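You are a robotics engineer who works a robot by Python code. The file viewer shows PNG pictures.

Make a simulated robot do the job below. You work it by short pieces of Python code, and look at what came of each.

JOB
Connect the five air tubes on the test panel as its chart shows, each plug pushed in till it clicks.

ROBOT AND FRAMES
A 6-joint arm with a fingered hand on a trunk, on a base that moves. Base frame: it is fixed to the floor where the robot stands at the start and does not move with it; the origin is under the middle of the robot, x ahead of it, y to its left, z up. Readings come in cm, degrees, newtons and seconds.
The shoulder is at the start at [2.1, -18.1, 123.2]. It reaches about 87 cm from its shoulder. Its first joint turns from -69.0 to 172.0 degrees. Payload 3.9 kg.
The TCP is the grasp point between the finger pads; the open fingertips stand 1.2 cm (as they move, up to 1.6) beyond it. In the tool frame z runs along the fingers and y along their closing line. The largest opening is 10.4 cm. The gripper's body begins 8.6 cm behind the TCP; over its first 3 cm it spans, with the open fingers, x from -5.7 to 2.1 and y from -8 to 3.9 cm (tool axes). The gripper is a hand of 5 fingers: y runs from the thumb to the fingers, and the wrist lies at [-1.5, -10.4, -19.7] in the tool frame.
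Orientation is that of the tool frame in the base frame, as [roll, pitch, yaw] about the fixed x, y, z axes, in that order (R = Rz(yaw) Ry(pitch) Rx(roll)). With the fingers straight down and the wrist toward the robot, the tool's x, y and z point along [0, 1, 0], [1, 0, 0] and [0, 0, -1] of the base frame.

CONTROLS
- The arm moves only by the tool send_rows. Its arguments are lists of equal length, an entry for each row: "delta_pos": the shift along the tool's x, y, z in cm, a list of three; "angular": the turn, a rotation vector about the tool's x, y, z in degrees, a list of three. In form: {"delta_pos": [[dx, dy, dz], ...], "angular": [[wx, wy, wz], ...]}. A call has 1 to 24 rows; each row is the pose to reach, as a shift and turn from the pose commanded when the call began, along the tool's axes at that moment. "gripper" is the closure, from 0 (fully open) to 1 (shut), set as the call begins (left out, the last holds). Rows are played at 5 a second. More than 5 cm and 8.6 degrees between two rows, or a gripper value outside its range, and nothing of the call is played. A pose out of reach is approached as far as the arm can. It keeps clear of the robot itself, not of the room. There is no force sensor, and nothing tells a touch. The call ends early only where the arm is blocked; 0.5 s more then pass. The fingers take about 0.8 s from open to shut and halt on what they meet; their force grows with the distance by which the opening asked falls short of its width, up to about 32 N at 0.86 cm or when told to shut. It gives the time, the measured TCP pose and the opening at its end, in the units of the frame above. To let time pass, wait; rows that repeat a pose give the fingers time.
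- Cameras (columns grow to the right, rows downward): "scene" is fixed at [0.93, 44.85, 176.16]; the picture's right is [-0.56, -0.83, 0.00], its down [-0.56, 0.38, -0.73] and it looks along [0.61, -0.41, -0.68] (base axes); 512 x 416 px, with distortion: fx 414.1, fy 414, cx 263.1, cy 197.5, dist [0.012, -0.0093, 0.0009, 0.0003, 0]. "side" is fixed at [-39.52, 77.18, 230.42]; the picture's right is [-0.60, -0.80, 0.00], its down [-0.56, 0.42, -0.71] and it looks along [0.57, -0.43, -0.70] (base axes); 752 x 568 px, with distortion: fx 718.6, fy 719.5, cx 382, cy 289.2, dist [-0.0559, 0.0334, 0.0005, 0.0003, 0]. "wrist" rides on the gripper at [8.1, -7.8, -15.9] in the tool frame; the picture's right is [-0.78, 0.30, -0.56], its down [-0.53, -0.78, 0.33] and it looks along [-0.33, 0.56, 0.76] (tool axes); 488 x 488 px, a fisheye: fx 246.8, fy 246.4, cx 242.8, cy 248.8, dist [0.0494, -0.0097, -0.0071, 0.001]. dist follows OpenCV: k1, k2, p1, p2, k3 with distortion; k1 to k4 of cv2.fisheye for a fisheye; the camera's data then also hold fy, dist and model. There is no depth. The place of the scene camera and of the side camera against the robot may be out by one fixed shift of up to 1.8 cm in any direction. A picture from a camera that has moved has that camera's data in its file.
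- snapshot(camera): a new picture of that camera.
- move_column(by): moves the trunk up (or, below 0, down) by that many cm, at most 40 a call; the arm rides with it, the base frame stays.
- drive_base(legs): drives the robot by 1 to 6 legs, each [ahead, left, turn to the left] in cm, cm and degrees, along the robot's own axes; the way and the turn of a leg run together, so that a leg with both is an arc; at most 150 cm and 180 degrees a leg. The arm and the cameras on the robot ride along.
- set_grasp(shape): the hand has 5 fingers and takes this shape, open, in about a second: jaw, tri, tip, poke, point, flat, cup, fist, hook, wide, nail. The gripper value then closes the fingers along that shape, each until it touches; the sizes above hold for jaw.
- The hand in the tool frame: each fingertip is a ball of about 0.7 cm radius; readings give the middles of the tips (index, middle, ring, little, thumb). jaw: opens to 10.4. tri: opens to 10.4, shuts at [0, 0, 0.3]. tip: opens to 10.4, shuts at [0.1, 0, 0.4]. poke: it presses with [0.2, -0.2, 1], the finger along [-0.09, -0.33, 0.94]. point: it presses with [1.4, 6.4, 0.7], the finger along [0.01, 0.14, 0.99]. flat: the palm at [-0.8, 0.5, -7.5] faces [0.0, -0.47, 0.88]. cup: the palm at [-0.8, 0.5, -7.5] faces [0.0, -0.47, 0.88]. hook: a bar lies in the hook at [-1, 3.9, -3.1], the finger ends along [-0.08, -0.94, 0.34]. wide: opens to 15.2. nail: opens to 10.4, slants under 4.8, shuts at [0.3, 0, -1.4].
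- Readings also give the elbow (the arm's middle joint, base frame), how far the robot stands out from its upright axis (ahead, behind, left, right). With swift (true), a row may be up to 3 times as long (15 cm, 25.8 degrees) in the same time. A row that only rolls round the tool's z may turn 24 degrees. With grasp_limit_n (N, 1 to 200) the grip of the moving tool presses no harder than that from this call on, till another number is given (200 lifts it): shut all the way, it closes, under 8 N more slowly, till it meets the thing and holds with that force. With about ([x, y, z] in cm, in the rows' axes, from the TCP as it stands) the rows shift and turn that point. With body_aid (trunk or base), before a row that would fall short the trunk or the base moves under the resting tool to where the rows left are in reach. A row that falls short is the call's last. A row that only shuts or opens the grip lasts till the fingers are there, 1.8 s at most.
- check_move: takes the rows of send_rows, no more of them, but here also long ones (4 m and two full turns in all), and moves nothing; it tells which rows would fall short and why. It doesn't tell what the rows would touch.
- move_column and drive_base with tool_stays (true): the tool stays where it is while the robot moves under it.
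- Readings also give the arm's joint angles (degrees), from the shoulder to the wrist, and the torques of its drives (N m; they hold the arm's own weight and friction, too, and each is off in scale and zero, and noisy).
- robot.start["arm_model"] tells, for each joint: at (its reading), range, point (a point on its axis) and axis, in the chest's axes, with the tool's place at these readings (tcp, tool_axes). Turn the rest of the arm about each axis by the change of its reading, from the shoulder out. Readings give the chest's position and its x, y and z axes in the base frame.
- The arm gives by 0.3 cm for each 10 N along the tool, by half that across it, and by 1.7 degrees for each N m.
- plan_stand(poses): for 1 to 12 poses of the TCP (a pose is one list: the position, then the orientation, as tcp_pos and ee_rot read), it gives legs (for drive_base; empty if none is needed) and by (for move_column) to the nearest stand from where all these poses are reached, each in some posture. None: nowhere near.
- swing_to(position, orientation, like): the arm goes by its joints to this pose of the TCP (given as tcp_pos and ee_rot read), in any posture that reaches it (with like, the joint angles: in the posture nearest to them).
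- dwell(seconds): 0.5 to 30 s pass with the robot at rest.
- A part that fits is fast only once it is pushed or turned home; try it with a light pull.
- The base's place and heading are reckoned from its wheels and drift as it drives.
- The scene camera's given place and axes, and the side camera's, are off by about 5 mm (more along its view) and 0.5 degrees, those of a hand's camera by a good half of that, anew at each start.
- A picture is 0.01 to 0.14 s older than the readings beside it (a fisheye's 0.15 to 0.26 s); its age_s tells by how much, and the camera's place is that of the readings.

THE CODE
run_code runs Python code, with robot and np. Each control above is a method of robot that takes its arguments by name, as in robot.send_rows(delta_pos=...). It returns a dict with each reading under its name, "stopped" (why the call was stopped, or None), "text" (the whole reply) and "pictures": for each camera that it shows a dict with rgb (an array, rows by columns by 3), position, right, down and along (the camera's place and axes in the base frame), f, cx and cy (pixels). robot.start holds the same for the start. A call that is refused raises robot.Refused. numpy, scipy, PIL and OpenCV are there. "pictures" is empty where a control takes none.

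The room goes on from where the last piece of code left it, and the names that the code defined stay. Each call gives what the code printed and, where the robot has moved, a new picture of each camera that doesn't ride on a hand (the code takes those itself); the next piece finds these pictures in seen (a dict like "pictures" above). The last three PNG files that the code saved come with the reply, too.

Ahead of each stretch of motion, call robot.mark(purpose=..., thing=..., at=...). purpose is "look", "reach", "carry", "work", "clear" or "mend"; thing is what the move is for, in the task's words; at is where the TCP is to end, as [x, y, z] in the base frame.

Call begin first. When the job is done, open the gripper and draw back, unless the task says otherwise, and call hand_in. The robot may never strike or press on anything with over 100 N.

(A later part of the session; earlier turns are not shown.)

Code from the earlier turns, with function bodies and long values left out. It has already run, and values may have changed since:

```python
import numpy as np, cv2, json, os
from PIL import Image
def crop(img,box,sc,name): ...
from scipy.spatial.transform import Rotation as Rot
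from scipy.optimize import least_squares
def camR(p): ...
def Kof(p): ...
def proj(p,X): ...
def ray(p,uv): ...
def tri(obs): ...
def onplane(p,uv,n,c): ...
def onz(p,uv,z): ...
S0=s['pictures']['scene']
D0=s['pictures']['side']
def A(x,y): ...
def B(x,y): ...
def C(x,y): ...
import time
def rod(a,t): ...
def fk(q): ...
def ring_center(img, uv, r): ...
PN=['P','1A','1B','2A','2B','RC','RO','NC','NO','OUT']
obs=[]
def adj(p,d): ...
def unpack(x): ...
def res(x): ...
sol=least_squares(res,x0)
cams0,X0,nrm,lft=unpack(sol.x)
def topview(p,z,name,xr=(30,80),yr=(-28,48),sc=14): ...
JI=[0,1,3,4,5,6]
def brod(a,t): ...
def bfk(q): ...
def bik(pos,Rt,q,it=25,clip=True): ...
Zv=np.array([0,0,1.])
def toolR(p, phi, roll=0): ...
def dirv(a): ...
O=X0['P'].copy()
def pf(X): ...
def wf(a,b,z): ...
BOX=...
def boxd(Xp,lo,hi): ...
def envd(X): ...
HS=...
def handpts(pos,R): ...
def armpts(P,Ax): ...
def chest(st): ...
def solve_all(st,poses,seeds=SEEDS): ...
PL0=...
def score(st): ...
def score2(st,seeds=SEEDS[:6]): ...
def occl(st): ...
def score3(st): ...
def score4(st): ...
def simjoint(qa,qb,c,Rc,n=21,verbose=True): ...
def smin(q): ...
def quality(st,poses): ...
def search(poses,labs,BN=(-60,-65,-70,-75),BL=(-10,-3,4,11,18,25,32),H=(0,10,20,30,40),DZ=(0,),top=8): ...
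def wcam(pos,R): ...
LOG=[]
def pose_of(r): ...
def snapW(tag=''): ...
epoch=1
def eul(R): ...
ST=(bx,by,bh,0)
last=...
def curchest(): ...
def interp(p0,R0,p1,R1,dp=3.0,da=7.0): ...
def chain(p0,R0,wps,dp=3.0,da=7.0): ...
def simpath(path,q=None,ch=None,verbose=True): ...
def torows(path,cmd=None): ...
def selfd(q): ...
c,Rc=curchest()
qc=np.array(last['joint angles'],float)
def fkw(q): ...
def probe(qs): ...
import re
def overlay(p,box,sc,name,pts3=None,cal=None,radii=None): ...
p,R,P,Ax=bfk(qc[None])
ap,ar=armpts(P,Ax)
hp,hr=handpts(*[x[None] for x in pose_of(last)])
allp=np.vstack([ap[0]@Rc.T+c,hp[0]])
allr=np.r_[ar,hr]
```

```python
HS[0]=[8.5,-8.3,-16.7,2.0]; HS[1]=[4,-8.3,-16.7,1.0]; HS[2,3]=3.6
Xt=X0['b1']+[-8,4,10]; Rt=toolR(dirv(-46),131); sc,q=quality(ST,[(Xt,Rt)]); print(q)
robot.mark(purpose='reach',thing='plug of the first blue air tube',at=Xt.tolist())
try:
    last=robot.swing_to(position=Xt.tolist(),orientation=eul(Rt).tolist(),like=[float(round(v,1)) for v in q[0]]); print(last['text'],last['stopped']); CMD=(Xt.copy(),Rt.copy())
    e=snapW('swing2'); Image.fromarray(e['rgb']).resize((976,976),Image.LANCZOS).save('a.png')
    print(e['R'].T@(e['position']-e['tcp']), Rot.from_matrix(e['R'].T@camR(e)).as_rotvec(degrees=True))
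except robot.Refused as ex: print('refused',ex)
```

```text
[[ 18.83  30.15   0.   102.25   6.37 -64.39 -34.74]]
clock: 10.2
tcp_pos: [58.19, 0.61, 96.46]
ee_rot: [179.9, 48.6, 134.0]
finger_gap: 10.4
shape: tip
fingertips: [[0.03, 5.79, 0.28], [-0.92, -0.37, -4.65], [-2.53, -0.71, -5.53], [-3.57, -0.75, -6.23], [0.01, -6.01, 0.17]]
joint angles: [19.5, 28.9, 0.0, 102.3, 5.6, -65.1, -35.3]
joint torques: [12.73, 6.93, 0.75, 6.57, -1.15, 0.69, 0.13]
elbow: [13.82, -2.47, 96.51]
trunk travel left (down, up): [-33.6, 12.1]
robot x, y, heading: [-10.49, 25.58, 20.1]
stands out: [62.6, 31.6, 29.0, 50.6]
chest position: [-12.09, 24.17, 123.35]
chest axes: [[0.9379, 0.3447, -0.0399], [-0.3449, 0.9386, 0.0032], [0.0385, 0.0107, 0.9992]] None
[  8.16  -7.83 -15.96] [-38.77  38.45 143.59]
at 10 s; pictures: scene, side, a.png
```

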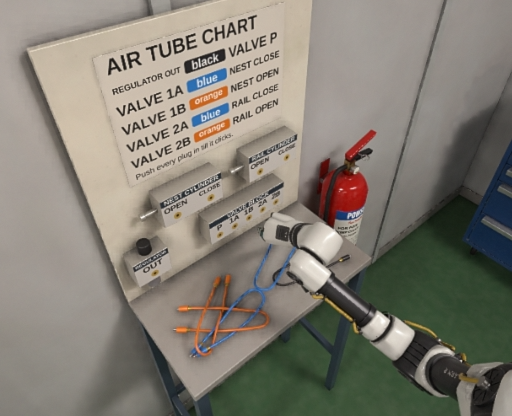

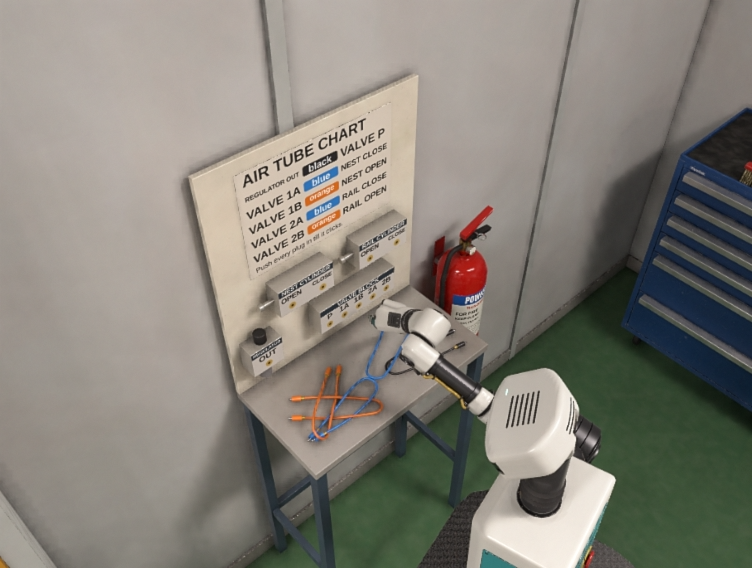

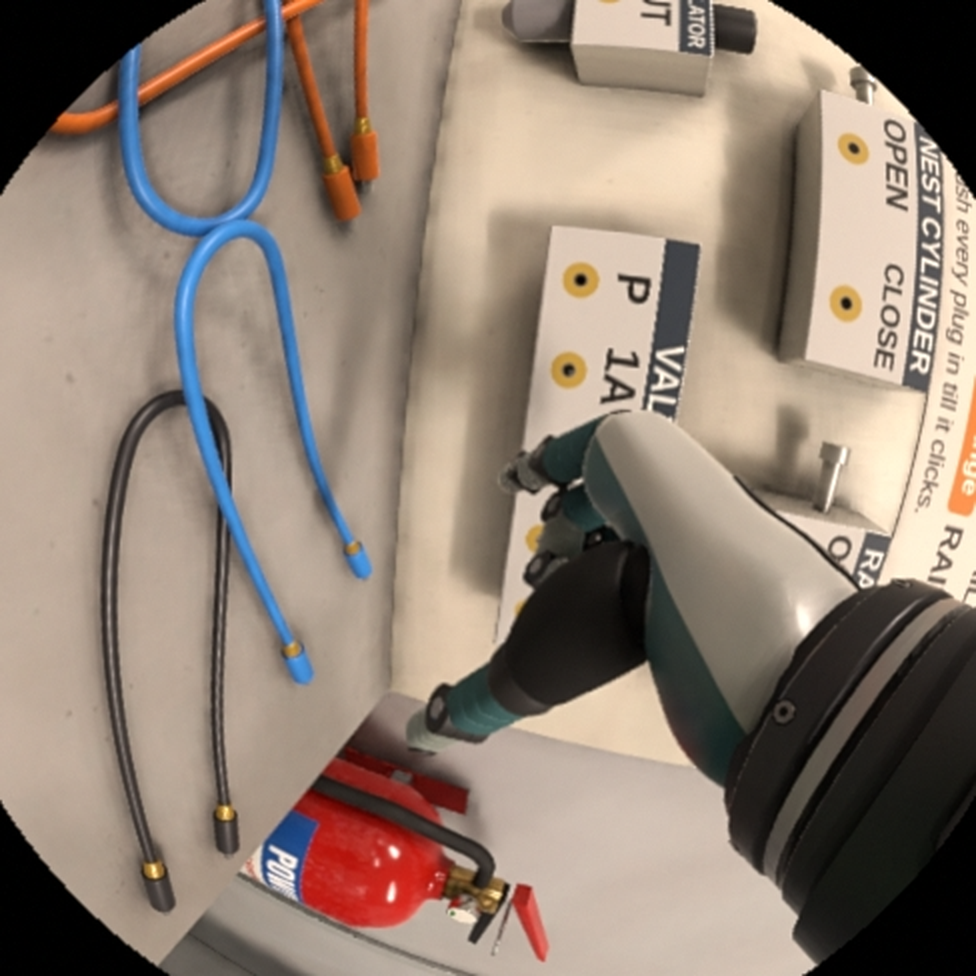

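```python
from scipy.ndimage import map_coordinates, gaussian_filter
def sample(img,uv):
    return np.stack([map_coordinates(img[...,k].astype(float),[uv[...,1],uv[...,0]],order=1,mode='nearest') for k in range(3)],-1)
RR=0.95
def find_ring(cam,img,X,n,l,search=1.2):
    g=np.arange(-2.4,2.41,.06); G=X+g[None,:,None]*(-l)+g[:,None,None]*(-Zv)
    uv=proj(cam,G.reshape(-1,3)).reshape(len(g),len(g),2); m=len(g)//2; u,v=uv[m,m]
    if not(3<u<img.shape[1]-4 and 3<v<img.shape[0]-4): return None
    if (X-cam['position'])@cam['along']<3: return None
    pa=sample(img,uv); yl=((pa[...,0]+pa[...,1])/2-pa[...,2])/(pa.mean(-1)+20)
    yl=np.where(pa[...,1]>0.62*pa[...,0],yl,0.1)
    rr=np.hypot(*np.meshgrid(g,g)); ker=((rr<RR)&(rr>.45))*1.; ker/=ker.sum(); k2=((rr>RR+.1)&(rr<RR+.45))*1.; ker-=k2/k2.sum()
    resp=cv2.filter2D(yl,-1,ker,borderType=cv2.BORDER_REPLICATE); resp[rr>search]=-9; iy,ix=np.unravel_index(resp.argmax(),resp.shape)
    if resp.max()<.06: return None
    cx,cy=g[ix],g[iy]; an=np.radians(np.arange(0,360,7.5)); rs=np.arange(.55,1.4,.02); ch=(pa[...,0]+pa[...,1])/2-pa[...,2]; lum=pa.mean(-1)
    for it in range(2):
        P_=[]
        for a in an:
            xs=(cx+rs*np.cos(a)-g[0])/.06; ys=(cy+rs*np.sin(a)-g[0])/.06
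            pr=map_coordinates(ch,[ys,xs],order=1,mode='nearest'); lu=map_coordinates(lum,[ys,xs],order=1,mode='nearest')
            hi=pr[:10].max(); lo=pr[-6:].mean()
            if hi-lo<25 or lu[-4:].mean()<lu[4:9].mean()*.97: continue
            j=np.where(pr[5:]<(hi+lo)/2)[0]
            if len(j)==0 or j[0]==0: continue
            j=j[0]+5; r_=rs[j-1]+.02*(pr[j-1]-(hi+lo)/2)/(pr[j-1]-pr[j]); P_.append([cx+r_*np.cos(a),cy+r_*np.sin(a)])
        if len(P_)<20: return None
        P_=np.array(P_); f=least_squares(lambda z:np.r_[np.hypot(P_[:,0]-z[0],P_[:,1]-z[1])-z[2],(z[2]-RR)*.5],[cx,cy,RR],loss='cauchy',f_scale=.03); cx,cy,r_=f.x
    inl=int((np.abs(f.fun[:-1])<.07).sum())
    if inl<28 or abs(r_-RR)>.15: return None
    return proj(cam,X-cx*l-cy*Zv)[0],r_,inl
EXT=[dict(S0,tag='S',kind='S'),dict(D0,tag='D',kind='D')]
# parameters
class Cal: pass
CAL=Cal(); CAL.x=None
PRM=dict(pan=np.array([*O,np.degrees(sol.x[24]),0,0.]),sp=np.array([4.81]),lay=np.array([-22.7,14,-13.7,14,1.35,14,10.35,14,18.9,0]),mount=np.zeros(6),S=sol.x[3:9]+np.r_[sol.x[:3],0,0,0],D=sol.x[9:15]+np.r_[sol.x[:3],0,0,0])
def world(P_):
    o=P_['pan']; R=Rot.from_euler('xyz',[o[4],o[5],o[3]],degrees=True).as_matrix(); n,l,z=R.T; X={}
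    for i,k in enumerate(PN[:5]): X[k]=o[:3]-l*P_['sp'][0]*i
    for i,k in enumerate(PN[5:]): X[k]=o[:3]+l*P_['lay'][2*i]+z*P_['lay'][2*i+1]
    return X,n,l
USE='cam'
CPN=np.array([8.15,-7.85,-15.95]); CRN=Rot.from_rotvec([-38.68,38.47,143.57],degrees=True).as_matrix()
def calcam(e,P_=None,own=True):
    P_=P_ or PRM
    if 'kind' in e: return adj(e,P_[e['kind']])
    if USE=='cam': pos=e['position']; R=camR(e)
    else: pos=e['tcp']+e['R']@CPN; R=e['R']@CRN
    m=P_['mount']; pos=pos+R@m[:3]; R=R@Rot.from_rotvec(m[3:],degrees=True).as_matrix()
    if own and f"p{e['i']}" in P_: d=P_[f"p{e['i']}"]; pos=pos+d[:3]; R=Rot.from_rotvec(d[3:],degrees=True).as_matrix()@R
    if e['epoch']!=epoch:
        d=P_.get(f"e{e['epoch']}",np.zeros(3)); Rz=rod(Zv,np.radians(d[2])); pos=Rz@pos+[d[0],d[1],0]; R=Rz@R
    return dict(e,position=pos,right=R[:,0],down=R[:,1],along=R[:,2])
def detect(e,search=1.2):
    X,n,l=world(PRM); cam=calcam(e); e['rings']={}
    for k in PN:
        if k in e.get('skip',USED): continue
        f=find_ring(cam,e['rgb'],X[k],n,l,search)
        if f: e['rings'][k]=f
    return e['rings']
USED=set()
def bundle(ents=None,sp=.05,sa=.1,verbose=True):
    ents=[e for e in (ents or LOG) if e.get('rings')]
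    keys=['pan','sp','lay','mount','S','D']+sorted({f"e{e['epoch']}" for e in ents if e['epoch']!=epoch})+[f"p{e['i']}" for e in ents]
    for k in keys:
        if k not in PRM: PRM[k]=np.zeros(3 if k[0]=='e' else 6)
    sz=[len(PRM[k]) for k in keys]; ix=np.r_[0,np.cumsum(sz)]
    def un(x): return {k:x[ix[i]:ix[i+1]] for i,k in enumerate(keys)}
    def rs(x,det=False):
        P_=un(x); X,n,l=world(P_); r=[]; D_=[]
        for e in EXT+ents:
            ks=list(e['rings']); d=proj(calcam(e,P_),[X[k] for k in ks])-np.array([e['rings'][k][0] for k in ks]); r.append(d.ravel()/.15); D_.append(d)
        if det: return D_
        r+=[P_['mount']/np.r_[[.25]*3,[.3]*3],P_['pan'][4:]/.2,P_['S']/np.r_[[1.2]*3,[.4]*3],P_['D']/np.r_[[1.2]*3,[.4]*3],(P_['S'][:3]-P_['D'][:3])/.6]
        for k in keys[6:]: r.append(P_[k]/([1,1,1] if k[0]=='e' else np.r_[[sp]*3,[sa]*3]))
        return np.concatenate(r)
    f=least_squares(rs,np.concatenate([PRM[k] for k in keys]),loss='soft_l1',f_scale=2); PRM.update(un(f.x))
    sd=un(np.sqrt(np.diag(np.linalg.inv(f.jac.T@f.jac))))
    if verbose:
        print('cost',round(f.cost,1),'n',len(f.fun)-len(f.x))
        for k in keys: print(k,PRM[k],('+-',sd[k]) if k in('pan','mount','sp') else '')
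        print([round(float(np.sqrt((d**2).mean())),2) for d in rs(f.x,True)])
    return f
for e in EXT: e['rings']={k:(uv,0,0) for k,c_,uv,sg in obs if c_==e['kind'] and k in PN}
for e in LOG: print(e['tag'],{k:(round(v[1],2),v[2]) for k,v in detect(e,1.8).items()})
for USE in ('tcp','cam'): print(USE); bundle()
```

```text
start {'P': (np.float64(0.96), 48), '1A': (np.float64(0.96), 48), '1B': (np.float64(0.96), 48), '2A': (np.float64(0.96), 48), '2B': (np.float64(0.96), 48), 'RC': (np.float64(0.95), 48)}
start2 {'P': (np.float64(0.96), 48), '1A': (np.float64(0.96), 48), '1B': (np.float64(0.96), 48), '2A': (np.float64(0.96), 48), '2B': (np.float64(0.96), 48), 'RC': (np.float64(0.95), 48)}
afterdrive {'P': (np.float64(0.97), 48), '1A': (np.float64(0.97), 48), '1B': (np.float64(0.97), 48), '2A': (np.float64(0.98), 40), 'RC': (np.float64(0.96), 48), 'RO': (np.float64(0.97), 48), 'NC': (np.float64(0.96), 48), 'NO': (np.float64(0.95), 48), 'OUT': (np.float64(0.97), 48)}
swing {'P': (np.float64(0.95), 48), '1A': (np.float64(0.95), 48), '1B': (np.float64(0.96), 40), '2A': (np.float64(0.96), 48), '2B': (np.float64(0.96), 48), 'NC': (np.float64(0.95), 48), 'NO': (np.float64(0.95), 48), 'OUT': (np.float64(0.96), 48)}
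swing2 {'P': (np.float64(0.94), 48), '1A': (np.float64(0.94), 48), 'NC': (np.float64(0.94), 48), 'NO': (np.float64(0.95), 48)}
tcp
cost 22.4 n 94
pan [65.55 14.91 97.16  5.8  -0.01 -0.02] ('+-', array([0.25, 0.15, 0.23, 0.17, 0.1 , 0.13]))
sp [4.78] ('+-', array([0.03]))
lay [-22.51  13.97 -13.56  13.95   1.36  13.95  10.32  13.97  18.8    0.02] 
mount [-0.46  0.02 -0.14 -0.03  0.22 -0.07] ('+-', array([0.18, 0.18, 0.21, 0.15, 0.12, 0.13]))
S [-0.87  0.72  1.09  0.23  0.24 -0.08] 
D [-0.26  0.22 -0.05  0.03  0.53  0.08] 
e0 [-0.27  0.31 -0.19] 
p0 [-0.01  0.01  0.01  0.08 -0.02  0.04] 
p1 [ 0.01 -0.01 -0.01  0.07  0.01 -0.04] 
p2 [-0.03 -0.01  0.02 -0.09 -0.06 -0.08] 
p3 [ 0.12 -0.02 -0.04  0.08  0.08 -0.03] 
p4 [-0.05  0.03  0.   -0.34 -0.07  0.07] 
[0.05, 0.06, 0.03, 0.04, 0.03, 0.05, 0.09]
cam
cost 27.3 n 94
pan [65.46 15.01 97.12  5.73 -0.02 -0.06] ('+-', array([0.26, 0.15, 0.24, 0.18, 0.11, 0.13]))
sp [4.78] ('+-', array([0.03]))
lay [-22.53  13.98 -13.57  13.96   1.36  13.97  10.33  13.98  18.82   0.03] 
mount [-0.57 -0.01 -0.24 -0.08  0.24 -0.06] ('+-', array([0.19, 0.18, 0.22, 0.16, 0.12, 0.13]))
S [-1.02  0.9   1.09  0.25  0.22 -0.14] 
D [-0.42  0.44 -0.01  0.05  0.51  0.02] 
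e0 [-0.13  0.4  -0.24] 
p0 [ 0.    0.    0.01  0.08 -0.01  0.  ] 
p1 [-0.   -0.   -0.    0.09  0.01 -0.01] 
p2 [-0.02 -0.    0.02 -0.25 -0.06 -0.06] 
p3 [ 0.08 -0.08 -0.03  0.15  0.09 -0.08] 
p4 [-0.05  0.08  0.01 -0.29 -0.06  0.13] 
[0.05, 0.06, 0.03, 0.04, 0.04, 0.06, 0.09]
at 10 s; pictures: none, as the robot has not moved
```

```python
USE='tcp'; bundle(sp=.08,sa=.2,verbose=False)
def rays(cam,uv):
    if cam['model']=='fisheye':
        x=(uv[:,0]-cam['cx'])/cam['f']; y=(uv[:,1]-cam['cy'])/cam['fy']; d=np.maximum(np.hypot(x,y),1e-9); k=cam['dist']; th=d.copy()
        for _ in range(6): th-=(th*(1+k[0]*th**2+k[1]*th**4+k[2]*th**6+k[3]*th**8)-d)/(1+3*k[0]*th**2+5*k[1]*th**4+7*k[2]*th**6+9*k[3]*th**8)
        c_=np.c_[np.sin(th)*x/d,np.sin(th)*y/d,np.cos(th)]
    else:
        n_=cv2.undistortPoints(uv[:,None].astype(float),Kof(cam),np.array(cam['dist'],float))[:,0]; c_=np.c_[n_,np.ones(len(n_))]; c_/=np.linalg.norm(c_,axis=1)[:,None]
    return c_@camR(cam).T
def cylhit(o,D,C,a,s0,s1,r):
    oc=o-C; oa=oc@a; Da=D@a; op=oc-oa*a; Dp=D-Da[:,None]*a
    A_=np.maximum((Dp**2).sum(1),1e-12); B_=Dp@op; disc=B_**2-A_*(op@op-r*r); sq=np.sqrt(np.maximum(disc,0))
    t0=(-B_-sq)/A_; t1=(-B_+sq)/A_; Da=np.where(np.abs(Da)<1e-9,1e-9,Da); u0=(s0-oa)/Da; u1=(s1-oa)/Da; ua=np.minimum(u0,u1); ub=np.maximum(u0,u1)
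    t=np.maximum(t0,ua); hit=(disc>0)&(t<np.minimum(t1,ub))&(t>0); cap=ua>t0
    nn=np.where(cap[:,None],-np.sign(Da)[:,None]*a,(op+t[:,None]*Dp)/r)
    return np.where(hit,t,np.inf),nn,cap
DIM=dict(r=.65,h=1.2,fr=.43,fl=.9,pr=.2,pl=.8,tr=.3)
def parts(d): return [(-d['h'],d['h'],d['r']),(-d['h']-d['fl'],-d['h'],d['fr']),(d['h'],d['h']+d['pl'],d['pr']),(-d['h']-d['fl']-2.5,-d['h']-d['fl'],d['tr'])]
class View:
    def __init__(s_,cam,img,C,a,col,mask=None,wt=1,ss=4,pad=4):
        s_.cam=cam; s_.col=col; s_.wt=wt; s_.ss=ss
        uv=proj(cam,[C-2.6*a,C+2.0*a]); rp=.7*cam['f']/np.linalg.norm(C-cam['position'])*(1.25 if cam['model']=='fisheye' else 1.05)+pad
        u0,v0=np.maximum(np.floor(uv.min(0)-rp),0).astype(int); u1,v1=np.minimum(np.ceil(uv.max(0)+rp),[img.shape[1]-1,img.shape[0]-1]).astype(int)+1
        s_.box=(u0,v0,u1,v1); s_.img=img; s_.sub=img[v0:v1,u0:u1].astype(float); s_.shape=s_.sub.shape[:2]
        us=u0+(np.arange((u1-u0)*ss)+.5)/ss-.5; vs=v0+(np.arange((v1-v0)*ss)+.5)/ss-.5; U,V=np.meshgrid(us,vs)
        rng=np.random.default_rng(0); s_.D=rays(cam,np.c_[U.ravel(),V.ravel()]+rng.uniform(-.5,.5,(U.size,2))/ss)
        U,V=np.meshgrid(np.arange(u0,u1),np.arange(v0,v1)); Pp=np.stack([U,V],-1); e=uv[1]-uv[0]; t=np.clip((Pp-uv[0])@e/max(e@e,1e-6),0,1)
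        s_.m=np.linalg.norm(Pp-uv[0]-t[...,None]*e,axis=-1)<rp
        if mask is not None: s_.m&=~mask[v0:v1,u0:u1]
        s_.bg=np.stack([np.ones(U.shape),(U-U.mean())/10,(V-V.mean())/10],-1)
        I=s_.sub; L=I.mean(-1); s_.Y=np.stack([L*(1 if col=='k' else .3),I[...,0]-I[...,1],I[...,2]-I[...,1]],-1)[s_.m]
    def cls(s_,C,a,d):
        H=[cylhit(s_.cam['position'],s_.D,C,a,*p) for p in parts(d)]; T=np.array([h[0] for h in H]); k=T.argmin(0); k[np.isinf(T.min(0))]=-1
        return H,k
    def res(s_,C,a,d):
        H,k=s_.cls(C,a,d); h,w_=s_.shape; ss=s_.ss; F=[]
        body=(k==0)|(k==3); nn=np.where((k==0)[:,None],H[0][1],H[3][1])*body[:,None]
        F=np.c_[body,nn,k==1,k==2,(k==0)&H[0][2]].astype(np.float32).reshape(h,ss,w_,ss,-1).mean((1,3))
        F=gaussian_filter(F,(.6,.6,0)); cov=F[...,0]+F[...,4]+F[...,5]; sh=gaussian_filter(cov,2.5)
        M=np.concatenate([F,s_.bg*(1-cov)[...,None],(sh*(1-cov))[...,None]],-1)[s_.m]
        co=np.linalg.solve(M.T@M+np.diag([.01,1,1,1,.01,.01,1,.01,.1,.1,1]),M.T@s_.Y); return ((M@co-s_.Y)*s_.wt/6).ravel()
    def show(s_,C,a,d,size=330):
        u0,v0,u1,v1=s_.box; m=6; cu,cv_=(u0+u1)//2,(v0+v1)//2; hw=max(u1-u0,v1-v0)//2+m; box=(cu-hw,cv_-hw,cu+hw,cv_+hw); sc=size/(2*hw)
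        im=np.array(Image.fromarray(s_.img).crop(box).resize((size,size),Image.BICUBIC))
        e1=np.cross(a,[.1,.2,1]); e1/=np.linalg.norm(e1); e2=np.cross(a,e1); t=np.linspace(0,2*np.pi,40)[:,None]; ci=np.cos(t)*e1+np.sin(t)*e2
        for s0,s1,r in parts(d)[:3]:
            uv=(proj(s_.cam,np.vstack([C+s0*a+r*ci,C+s1*a+r*ci]))+.5-box[:2])*sc-.5
            cv2.polylines(im,[cv2.convexHull((uv*8).astype(np.int32))],True,(0,255,0),1,cv2.LINE_AA,3)
        return im
def axis(az,el): return np.array([np.cos(np.radians(el))*np.cos(np.radians(az)),np.cos(np.radians(el))*np.sin(np.radians(az)),np.sin(np.radians(el))])
def gn(fun,x,steps,it=8):
    x=np.array(x,float); steps=np.array(steps,float)
    def rob(r): return np.sqrt(1/(1+(r/2.5)**2))
    def cost(r): return np.log1p((r/2.5)**2).sum()
    r=fun(x)
    for k in range(it):
        J=np.array([(fun(x+np.eye(len(x))[i]*steps[i])-fun(x-np.eye(len(x))[i]*steps[i]))/2 for i in range(len(x))]).T; w_=rob(r)
        Jw=J*w_[:,None]; dx=-np.linalg.solve(Jw.T@Jw+1e-3*np.eye(len(x)),Jw.T@(r*w_)); dx/=max(1,np.abs(dx).max()/8); best=None
        for f in (2,1,.4):
            rn=fun(x+f*dx*steps)
            if cost(rn)<cost(r if best is None else best[1]): best=(x+f*dx*steps,rn)
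        if best is None: break
        x,r=best
    return x,np.sqrt(np.diag(np.linalg.inv(Jw.T@Jw+1e-6*np.eye(len(x)))))*steps*r.std(),r.std()
def mosaic(ims,name,ncol=4):
    ims=list(ims)
    while len(ims)%ncol and len(ims)>ncol: ims.append(np.zeros_like(ims[0]))
    Image.fromarray(np.vstack([np.hstack(ims[i:i+ncol]) for i in range(0,len(ims),ncol)])).save(name)
def fitplug(ents,C,az,col,el=0,z=None,dims=(),masks=None,show=True):
    C=np.array(C,float); x=np.r_[C,az,el,[DIM[k] for k in dims]]
    for rep in range(2):
        vs=[View(calcam(e),e['rgb'],x[:3],axis(*x[3:5]),col,mask=(masks or {}).get(e['tag']),wt=.6 if 'kind' in e else 1,pad=5 if rep==0 else 3) for e in ents]
        def fun(x):
            d=dict(DIM,**dict(zip(dims,x[5:]))); r=[v.res(x[:3],axis(*x[3:5]),d) for v in vs]
            if z is not None: r.append(np.tile([(x[2]-z)/.1,(x[4]-el)/3],25))
            return np.concatenate(r)
        x,sd,rms=gn(fun,x,[.04,.04,.04,1.5,1.5]+[.03]*len(dims),it=6)
    d=dict(DIM,**dict(zip(dims,x[5:])))
    return x,sd,[v.show(x[:3],axis(*x[3:5]),d) for v in vs]
XW,nrm,lft=world(PRM); print(PRM['pan'],PRM['mount'])
e0=PRM['e0']; 
def old2new(X): return X+(XW['1B']-X0['1B'])
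ims=[]; t0=time.time()
for k,col in (('b1','b'),('b2','b'),('k1','k')):
    x,sd,im=fitplug([LOG[1],LOG[3],LOG[4],EXT[0]],old2new(X0[k]),PL0[k][1],col,dims=('r','h','fr','fl','pl','pr')); print(k,x,sd,time.time()-t0); ims+=im
mosaic(ims,'a.png')
```

```text
[65.66 14.89 97.14  5.86  0.01 -0.02] [-0.42  0.04 -0.04  0.02  0.15 -0.08]
b1 [ 65.74  -2.62  86.34 -49.71   0.31   0.65   1.15   0.35   0.74   0.33  -0.61] [0.01 0.   0.   0.11 0.12 0.   0.01 0.   0.   0.01 0.01] 21.415982961654663
b2 [ 59.67  -7.01  86.37 -61.72  -1.26   0.65   1.2    0.35   0.76   0.59   0.39] [0.   0.   0.   0.09 0.11 0.   0.   0.   0.   0.03 0.02] 52.20638585090637
k1 [ 52.64 -14.14  86.39 -94.93  -1.48   0.63   1.18   0.34   0.89   0.59   0.22] [0.01 0.01 0.01 0.25 0.27 0.   0.01 0.   0.01 0.03 0.02] 80.5812439918518
at 10 s; pictures: a.png
```

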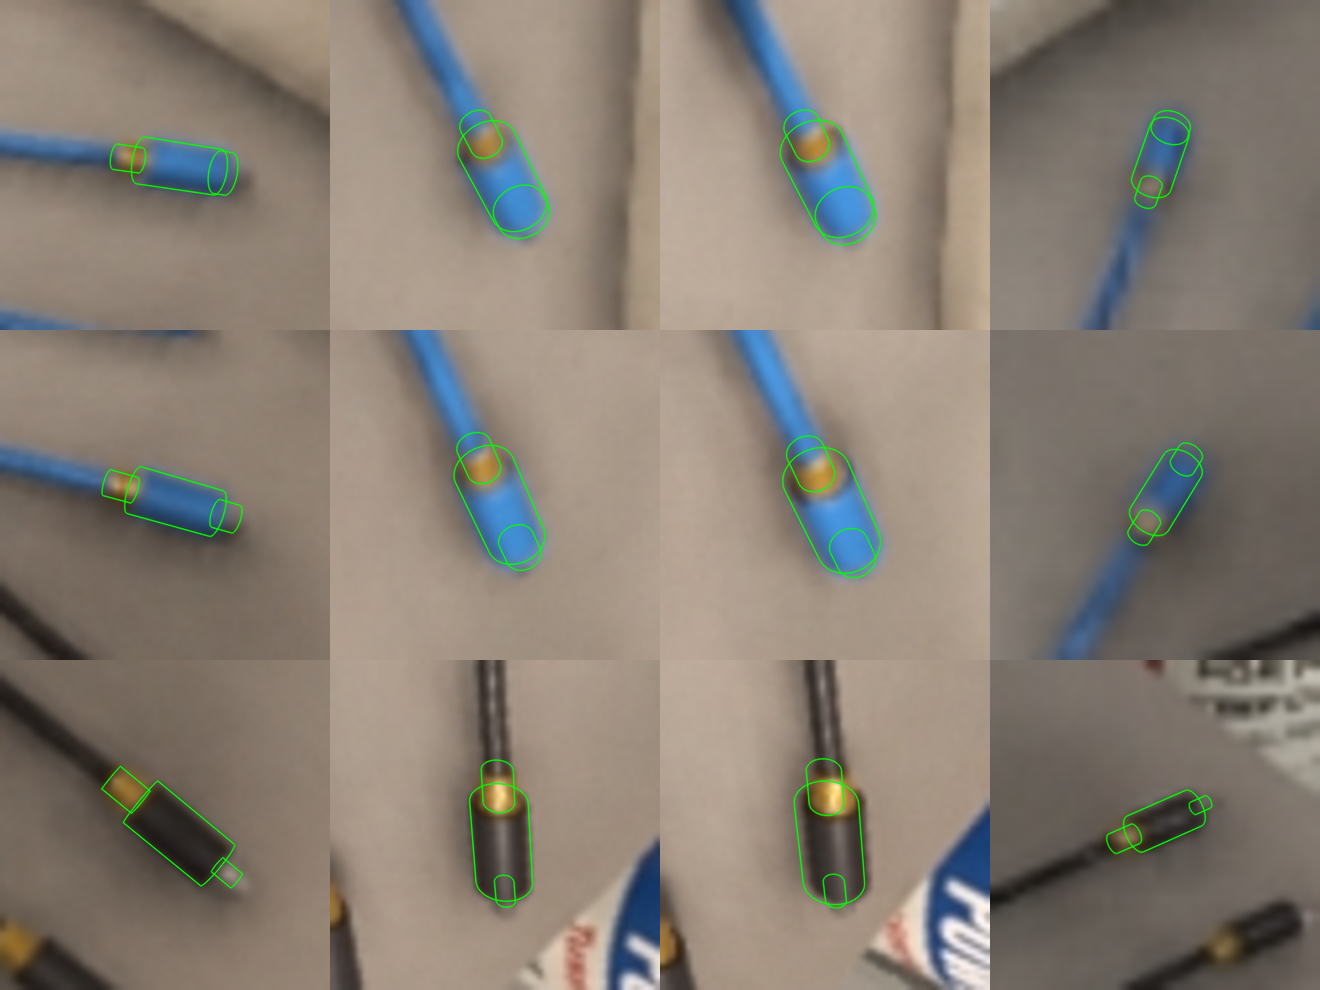

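```python
DIM.update(r=.64,h=1.19,fr=.42,fl=.75,pr=.2,pl=.85); ZP=86.36; ZT=ZP-.64
O=XW['P'].copy(); BOX['table'][1][2]=ZT
from scipy.interpolate import PchipInterpolator
def smooth(wps,vp=3.2,va=7.0,start=None,ease=True):
    p0,R0=start or CMD; Ps=[p0]+[np.array(p,float) for p,R in wps]; Rs=[R0]+[R for p,R in wps]
    dense=[(p0,R0)]
    for i in range(len(wps)):
        T=max(np.linalg.norm(Ps[i+1]-Ps[i])/vp,np.degrees(np.linalg.norm(Rot.from_matrix(Rs[i].T@Rs[i+1]).as_rotvec()))/va)
        n=max(1,int(np.ceil(T*10))); rv=Rot.from_matrix(Rs[i].T@Rs[i+1]).as_rotvec()
        dense+=[(Ps[i]+(Ps[i+1]-Ps[i])*t,Rs[i]@Rot.from_rotvec(rv*t).as_matrix()) for t in np.arange(1,n+1)/n]
    P_=np.array([p for p,R in dense]); Q=Rot.from_matrix(np.array([R for p,R in dense])).as_quat()
    for i in range(1,len(Q)):
        if Q[i]@Q[i-1]<0: Q[i]*=-1
    k=10 if ease else 0
    V=np.c_[P_,Q]; V=np.vstack([np.repeat(V[:1],2*k,0),V,np.repeat(V[-1:],2*k,0)])
    if k: ker=np.ones(2*k+1)/(2*k+1); V=np.stack([np.convolve(V[:,j],ker,'valid') for j in range(7)],1)
    n=max(1,int(np.ceil((len(V)-1)/10))); ts=np.arange(1,n+1)/n*(len(V)-1)
    W_=np.stack([np.interp(ts,np.arange(len(V)),V[:,j]) for j in range(7)],1)
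    return [(v[:3],Rot.from_quat(v[3:]).as_matrix()) for v in W_]
def brief(r):
    p,R=pose_of(r); d=p-CMD[0]; a=Rot.from_matrix(R@CMD[1].T).as_rotvec(degrees=True)
    print('t',r['clock'],'stop',r['stopped'],'tcp',p,'err(n,l,z)',np.array([d@nrm,d@lft,d[2]]),'rot err',a,'gap',r['finger_gap'],'tips',r['fingertips'][0],r['fingertips'][4]); print('   q',r['joint angles'],'tq',r['joint torques'])
def play(path,**kw):
    global last,CMD
    i=0
    while i<len(path):
        j=i+1
        while j<len(path) and j-i<24 and np.linalg.norm(Rot.from_matrix(CMD[1].T@path[j][1]).as_rotvec())<2.6: j+=1
        last=robot.send_rows(**torows(path[i:j]),**kw); CMD=(path[j-1][0].copy(),path[j-1][1].copy()); brief(last); i=j
        if last['stopped']: print(last['text']); CMD=pose_of(last); return False
    return True
def go(wps,vp=3.2,va=7.0,ease=True,minclr=.3,dry=False,hold=0,**kw):
    path=smooth(wps,vp,va,ease=ease); path+=[path[-1]]*hold; rows,q=simpath(path); print('rows',len(path),'selfd',selfd([np.r_[r_[:2],0,r_[2:6]] for r_ in rows]).min().round(1))
    if dry: return path
    assert rows[:,6].max()<.3 and rows[:,7].min()>0 and rows[:,8].min()>minclr and rows[:,11].min()>1,'path check'
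    return play(path,**kw)
def W(tag,name='a.png',box=None,sc=2):
    e=snapW(tag); detect(e)
    if name: overlay(e,box or (0,0,488,488),sc,name)
    print(tag,list(e['rings'])); return e
TIPM=np.array([.08,0,.4])
Cb=np.array([65.74,-2.62,ZP]); ab=axis(-49.7,0); Rg=toolR(ab,131)
Tg=Cb-.2*ab+[0,0,.08]-Rg@TIPM
robot.mark(purpose='reach',thing='plug of the first blue air tube',at=Tg.tolist())
go([(Tg+[0,0,2.8]-1.2*ab,Rg)],gripper=.68)
e=W('pre_b1')
```

```text
q_end [ 28.  24.  76.  -0. -48. -37.] err 0.00 armclr 9.6 handclr 1.4 smin 8.1 maxstep 7 margin 43
rows 6 selfd 6.2
t 11.9 stop None tcp [64.56 -1.4  89.47] err(n,l,z) [-0.12 -0.03 -0.09] rot err [-0.13  0.15  0.27] gap 2.93 tips [0.04, 2.36, 0.47] [0.01, -2.28, 0.36]
   q [28.1, 23.8, 0.0, 76.3, -0.2, -48.5, -37.3] tq [14.79, 7.39, 0.62, 7.3, -1.16, 0.86, 0.07]
pre_b1 ['P', '1A', '1B']
at 12 s; pictures: scene, side, a.png
```

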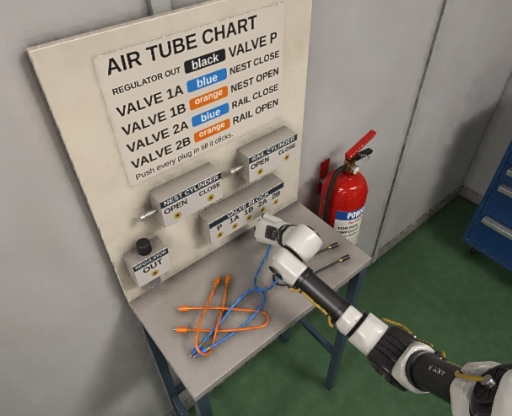

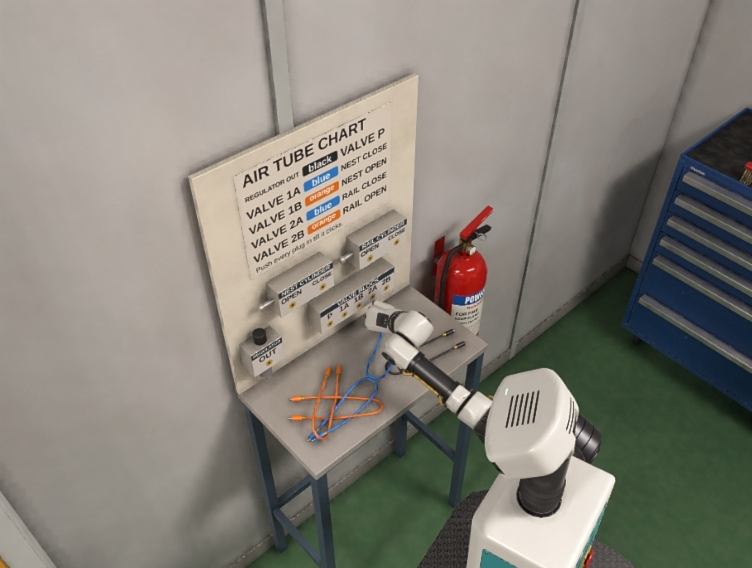

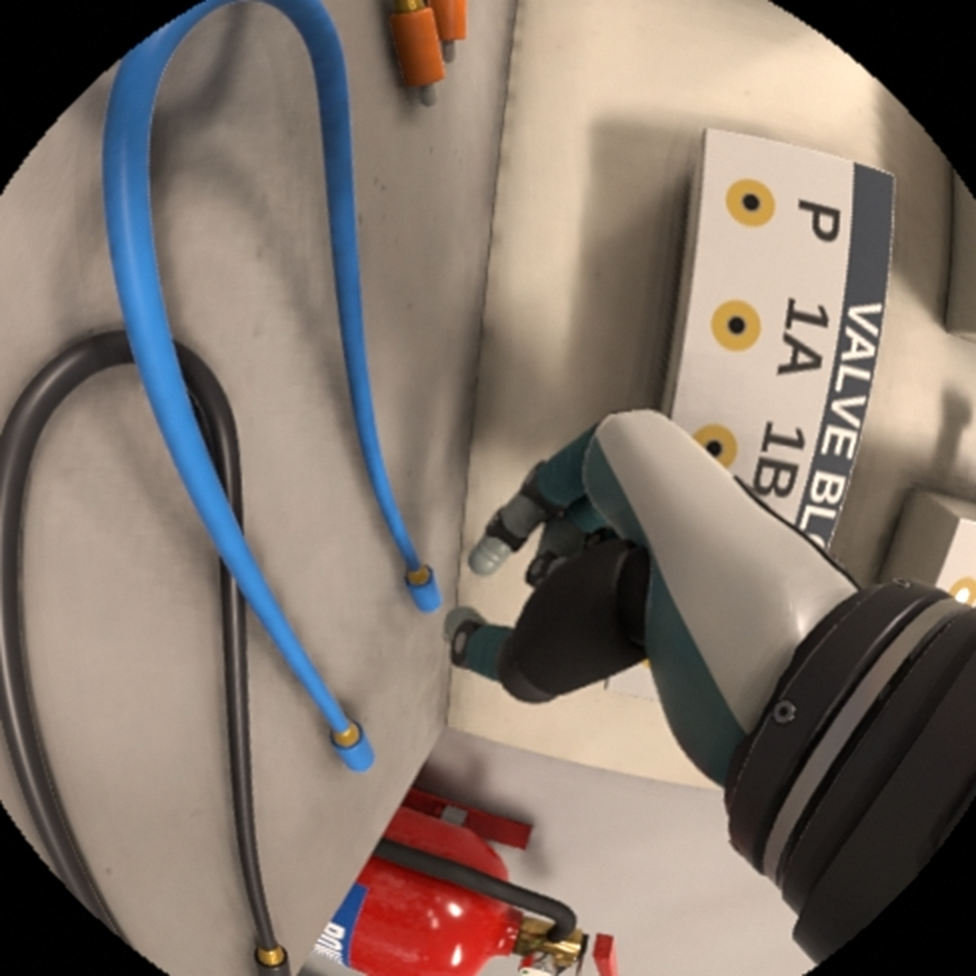

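```python
USE='tcp'; bundle(sp=.08,sa=.2); XW,nrm,lft=world(PRM)
x,sd,im=fitplug([LOG[1],LOG[3],LOG[4],LOG[5]],Cb,-49.7,'b'); print(x,sd); 
x2,sd,im2=fitplug([LOG[5]],x[:3],x[3],'b',z=x[2]); print(x2,sd); mosaic(im+im2,'b.png',3)
e=LOG[-1]
def tool2w(e,Pt):
    # tool points in the world, with the picture's own pose correction
    d=PRM.get(f"p{e['i']}",np.zeros(6)); cam0=calcam(e,own=False)['position']; Rd=Rot.from_rotvec(d[3:],degrees=True).as_matrix()
    return (e['tcp']+np.atleast_2d(Pt)@e['R'].T-cam0)@Rd.T+cam0+d[:3]
overlay(e,(195,240,295,340),9,'a.png',tool2w(e,e['tips'][[0,4]]),calcam(e),[.7,.7])
e=LOG[4]; overlay(e,(185,200,305,390),5,'c.png',tool2w(e,e['tips'][[0,4]]),calcam(e),[.7,.7]);
```

```text
cost 15.7 n 100
pan [65.76 14.85 97.05  5.85 -0.   -0.02] ('+-', array([0.23, 0.16, 0.22, 0.18, 0.12, 0.13]))
sp [4.8] ('+-', array([0.02]))
lay [-22.62  14.   -13.62  13.99   1.37  14.    10.36  14.01  18.87   0.02] 
mount [-0.46  0.07 -0.04  0.01  0.15 -0.06] ('+-', array([0.2 , 0.19, 0.2 , 0.17, 0.16, 0.16]))
S [-0.97  0.74  1.23  0.24  0.2  -0.05] 
D [-0.5   0.33  0.26  0.03  0.5   0.11] 
e0 [-0.16  0.   -0.04] 
p0 [-0.01  0.    0.02  0.1  -0.03  0.05] 
p1 [ 0.01 -0.   -0.01  0.09  0.01 -0.05] 
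p2 [-0.03  0.01  0.03 -0.14 -0.14 -0.1 ] 
p3 [ 0.15 -0.05 -0.06  0.04  0.13 -0.03] 
p4 [-0.05  0.02 -0.02 -0.43 -0.02  0.02] 
p5 [-0.02  0.02  0.04  0.1  -0.07  0.03] 
[0.05, 0.06, 0.02, 0.03, 0.02, 0.04, 0.06, 0.05]
[ 65.88  -2.78  86.21 -50.57   1.38] [0.   0.   0.   0.05 0.06]
[ 65.93  -2.8   86.19 -51.04   1.87] [0.02 0.01 0.01 0.1  0.09]
at 12 s; pictures: b.png, a.png, c.png
```

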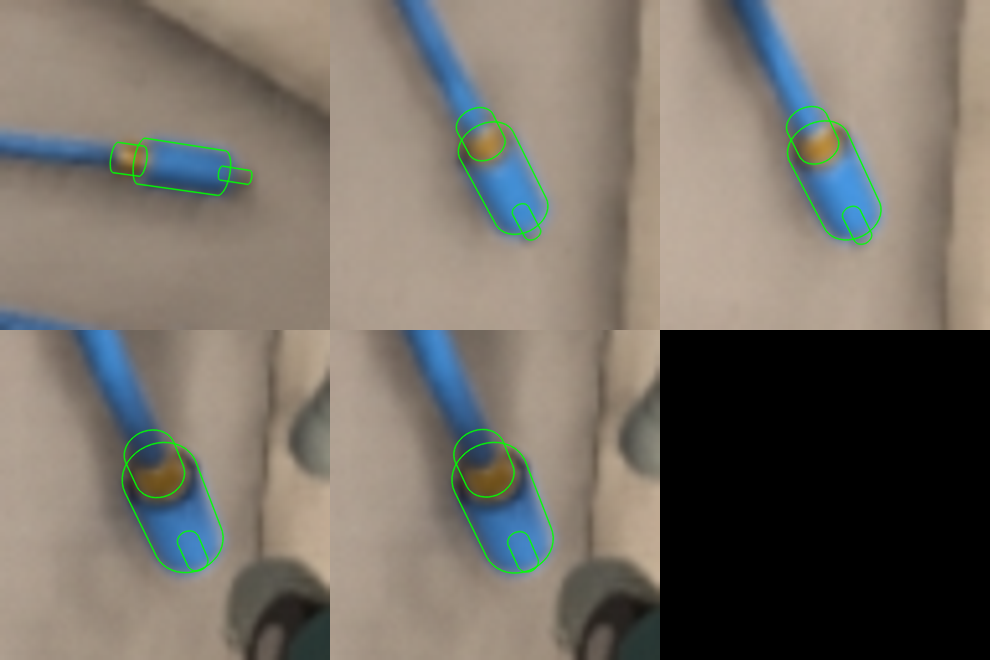

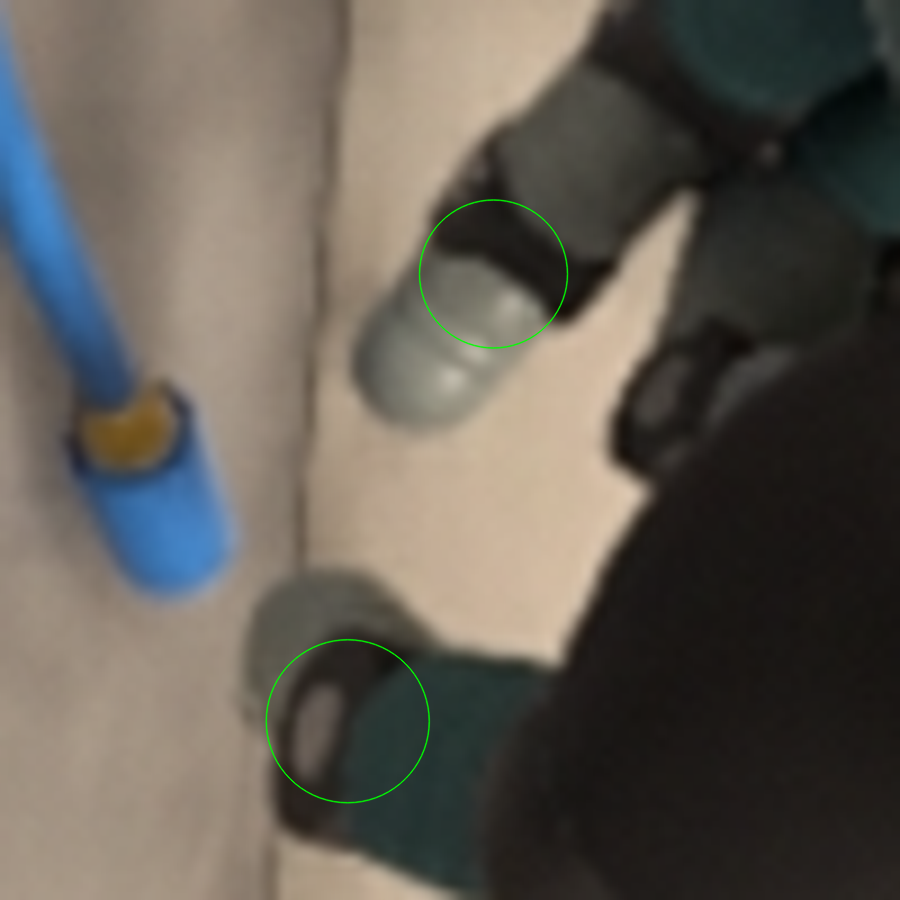

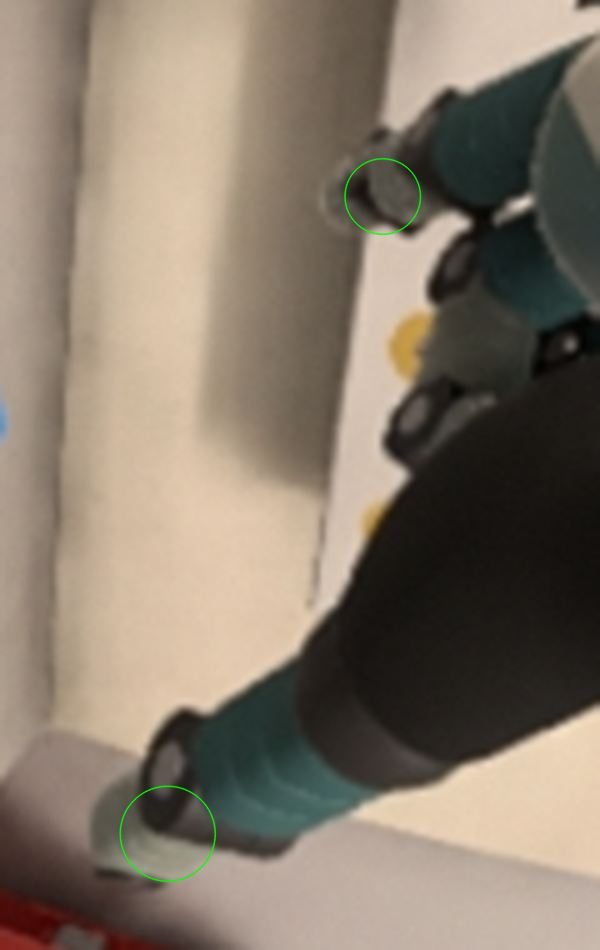

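```python
t=robot.check_move(delta_pos=[[0,0,0]],angular=[[0,0,0]]); print({k:v for k,v in t.items() if k!='pictures'})
p,R=pose_of(last); print(p+np.array(last['fingertips'])@R.T)
e=W('pre_b1b',None); print(e['age_s'],e['position'],LOG[5]['position'],{k:e['rings'][k][0]-LOG[5]['rings'][k][0] for k in e['rings']})
overlay(e,(195,240,295,340),9,'a.png',tool2w(e,e['tips'][[0,4]]),calcam(e),[.7,.7]);
```

```text
{'stopped': None, 'text': 'every row is in reach\nfingertips at the last pose, as now bent (base frame): [[66.6, -0.1, 89.3], [62.5, 0.6, 93.3], [62.5, 0.1, 95.1], [62.7, -0.2, 96.4], [63.1, -3.0, 89.4]]', 'every row is in reach': '', 'fingertips at the last pose, as now bent (base frame)': [[66.6, -0.1, 89.3], [62.5, 0.6, 93.3], [62.5, 0.1, 95.1], [62.7, -0.2, 96.4], [63.1, -3.0, 89.4]]}
[[66.57 -0.12 89.12]
 [62.4   0.57 93.22]
 [62.4   0.06 95.01]
 [62.59 -0.24 96.18]
 [63.   -3.08 89.23]]
pre_b1b ['P', '1A', '1B']
0.212 [47.36  6.72 93.89] [47.36  6.72 93.89] {'P': array([-0.  , -0.01]), '1A': array([-0.01, -0.  ]), '1B': array([-0.02, -0.  ])}
at 12 s; pictures: scene, side, a.png
```

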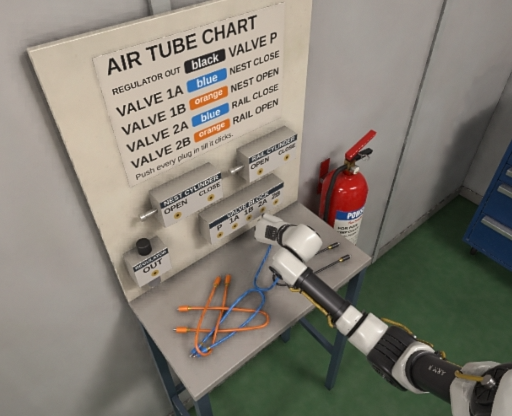

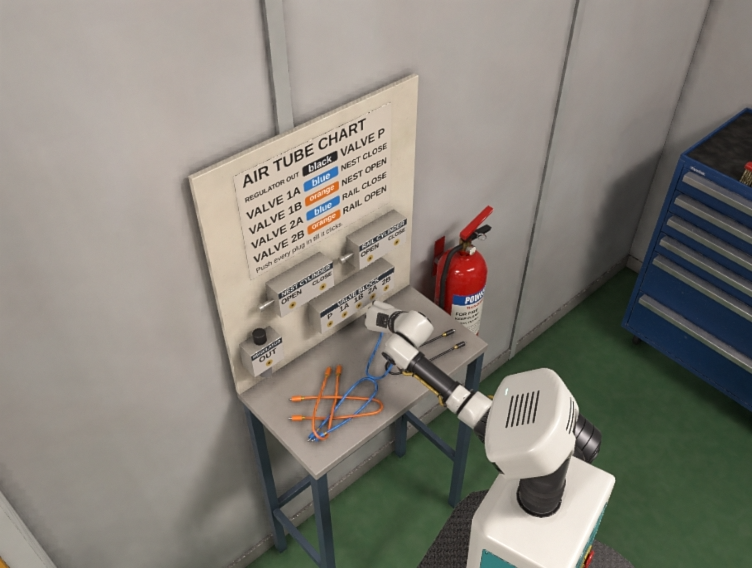

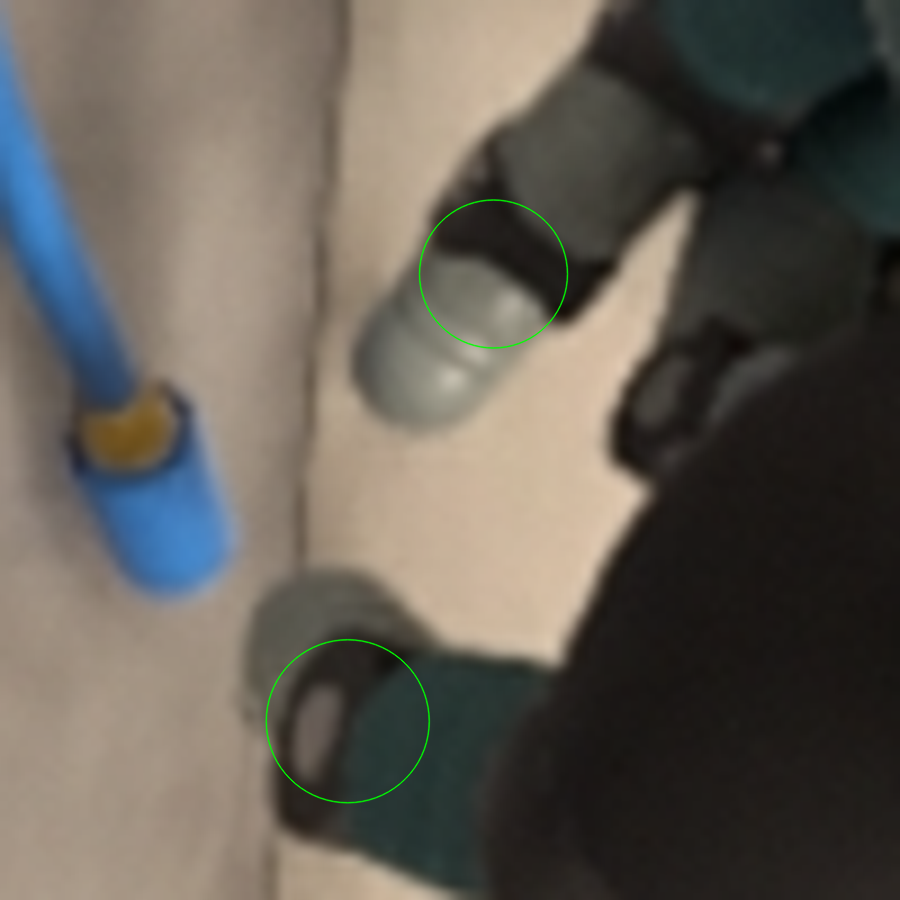

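```python
Cb=np.array([65.88,-2.78,86.25]); ab=axis(-50.5,0); Rg=toolR(ab,131); Tg=Cb-.2*ab+[0,0,.08]-Rg@TIPM
go([(Tg+[0,0,1.7]-.5*ab,Rg)],vp=1.2,gripper=.64)
e=W('pre_b1c',None); PRM['mount'][:]=0
overlay(e,(195,240,295,340),9,'a.png',tool2w(e,e['tips'][[0,4]]),calcam(e),[.7,.7]);
e=LOG[4]; PRM[f"p{e['i']}"][:]=0; im1=overlay(e,(235,215,285,265),10,None,tool2w(e,e['tips'][[0,4]]),calcam(e),[.7,.7]); im2=overlay(e,(190,340,240,390),10,None,tool2w(e,e['tips'][[0,4]]),calcam(e),[.7,.7]); mosaic([im1,im2],'b.png',2)
```

```text
q_end [ 29.  24.  72.  -1. -45. -36.] err 0.00 armclr 8.6 handclr 0.9 smin 7.7 maxstep 1 margin 47
rows 4 selfd 7.1
t 13.2 stop None tcp [65.2  -2.18 88.38] err(n,l,z) [-0.09 -0.12  0.03] rot err [-0.09  0.27 -0.  ] gap 3.6 tips [-0.02, 2.67, 0.34] [-0.04, -2.65, 0.21]
   q [29.2, 23.6, 0.0, 72.4, -1.0, -46.1, -36.7] tq [14.06, 6.61, 0.47, 7.46, -1.08, 0.86, 0.21]
pre_b1c ['P', '1A', '1B']
at 13 s; pictures: scene, side, a.png, b.png
```

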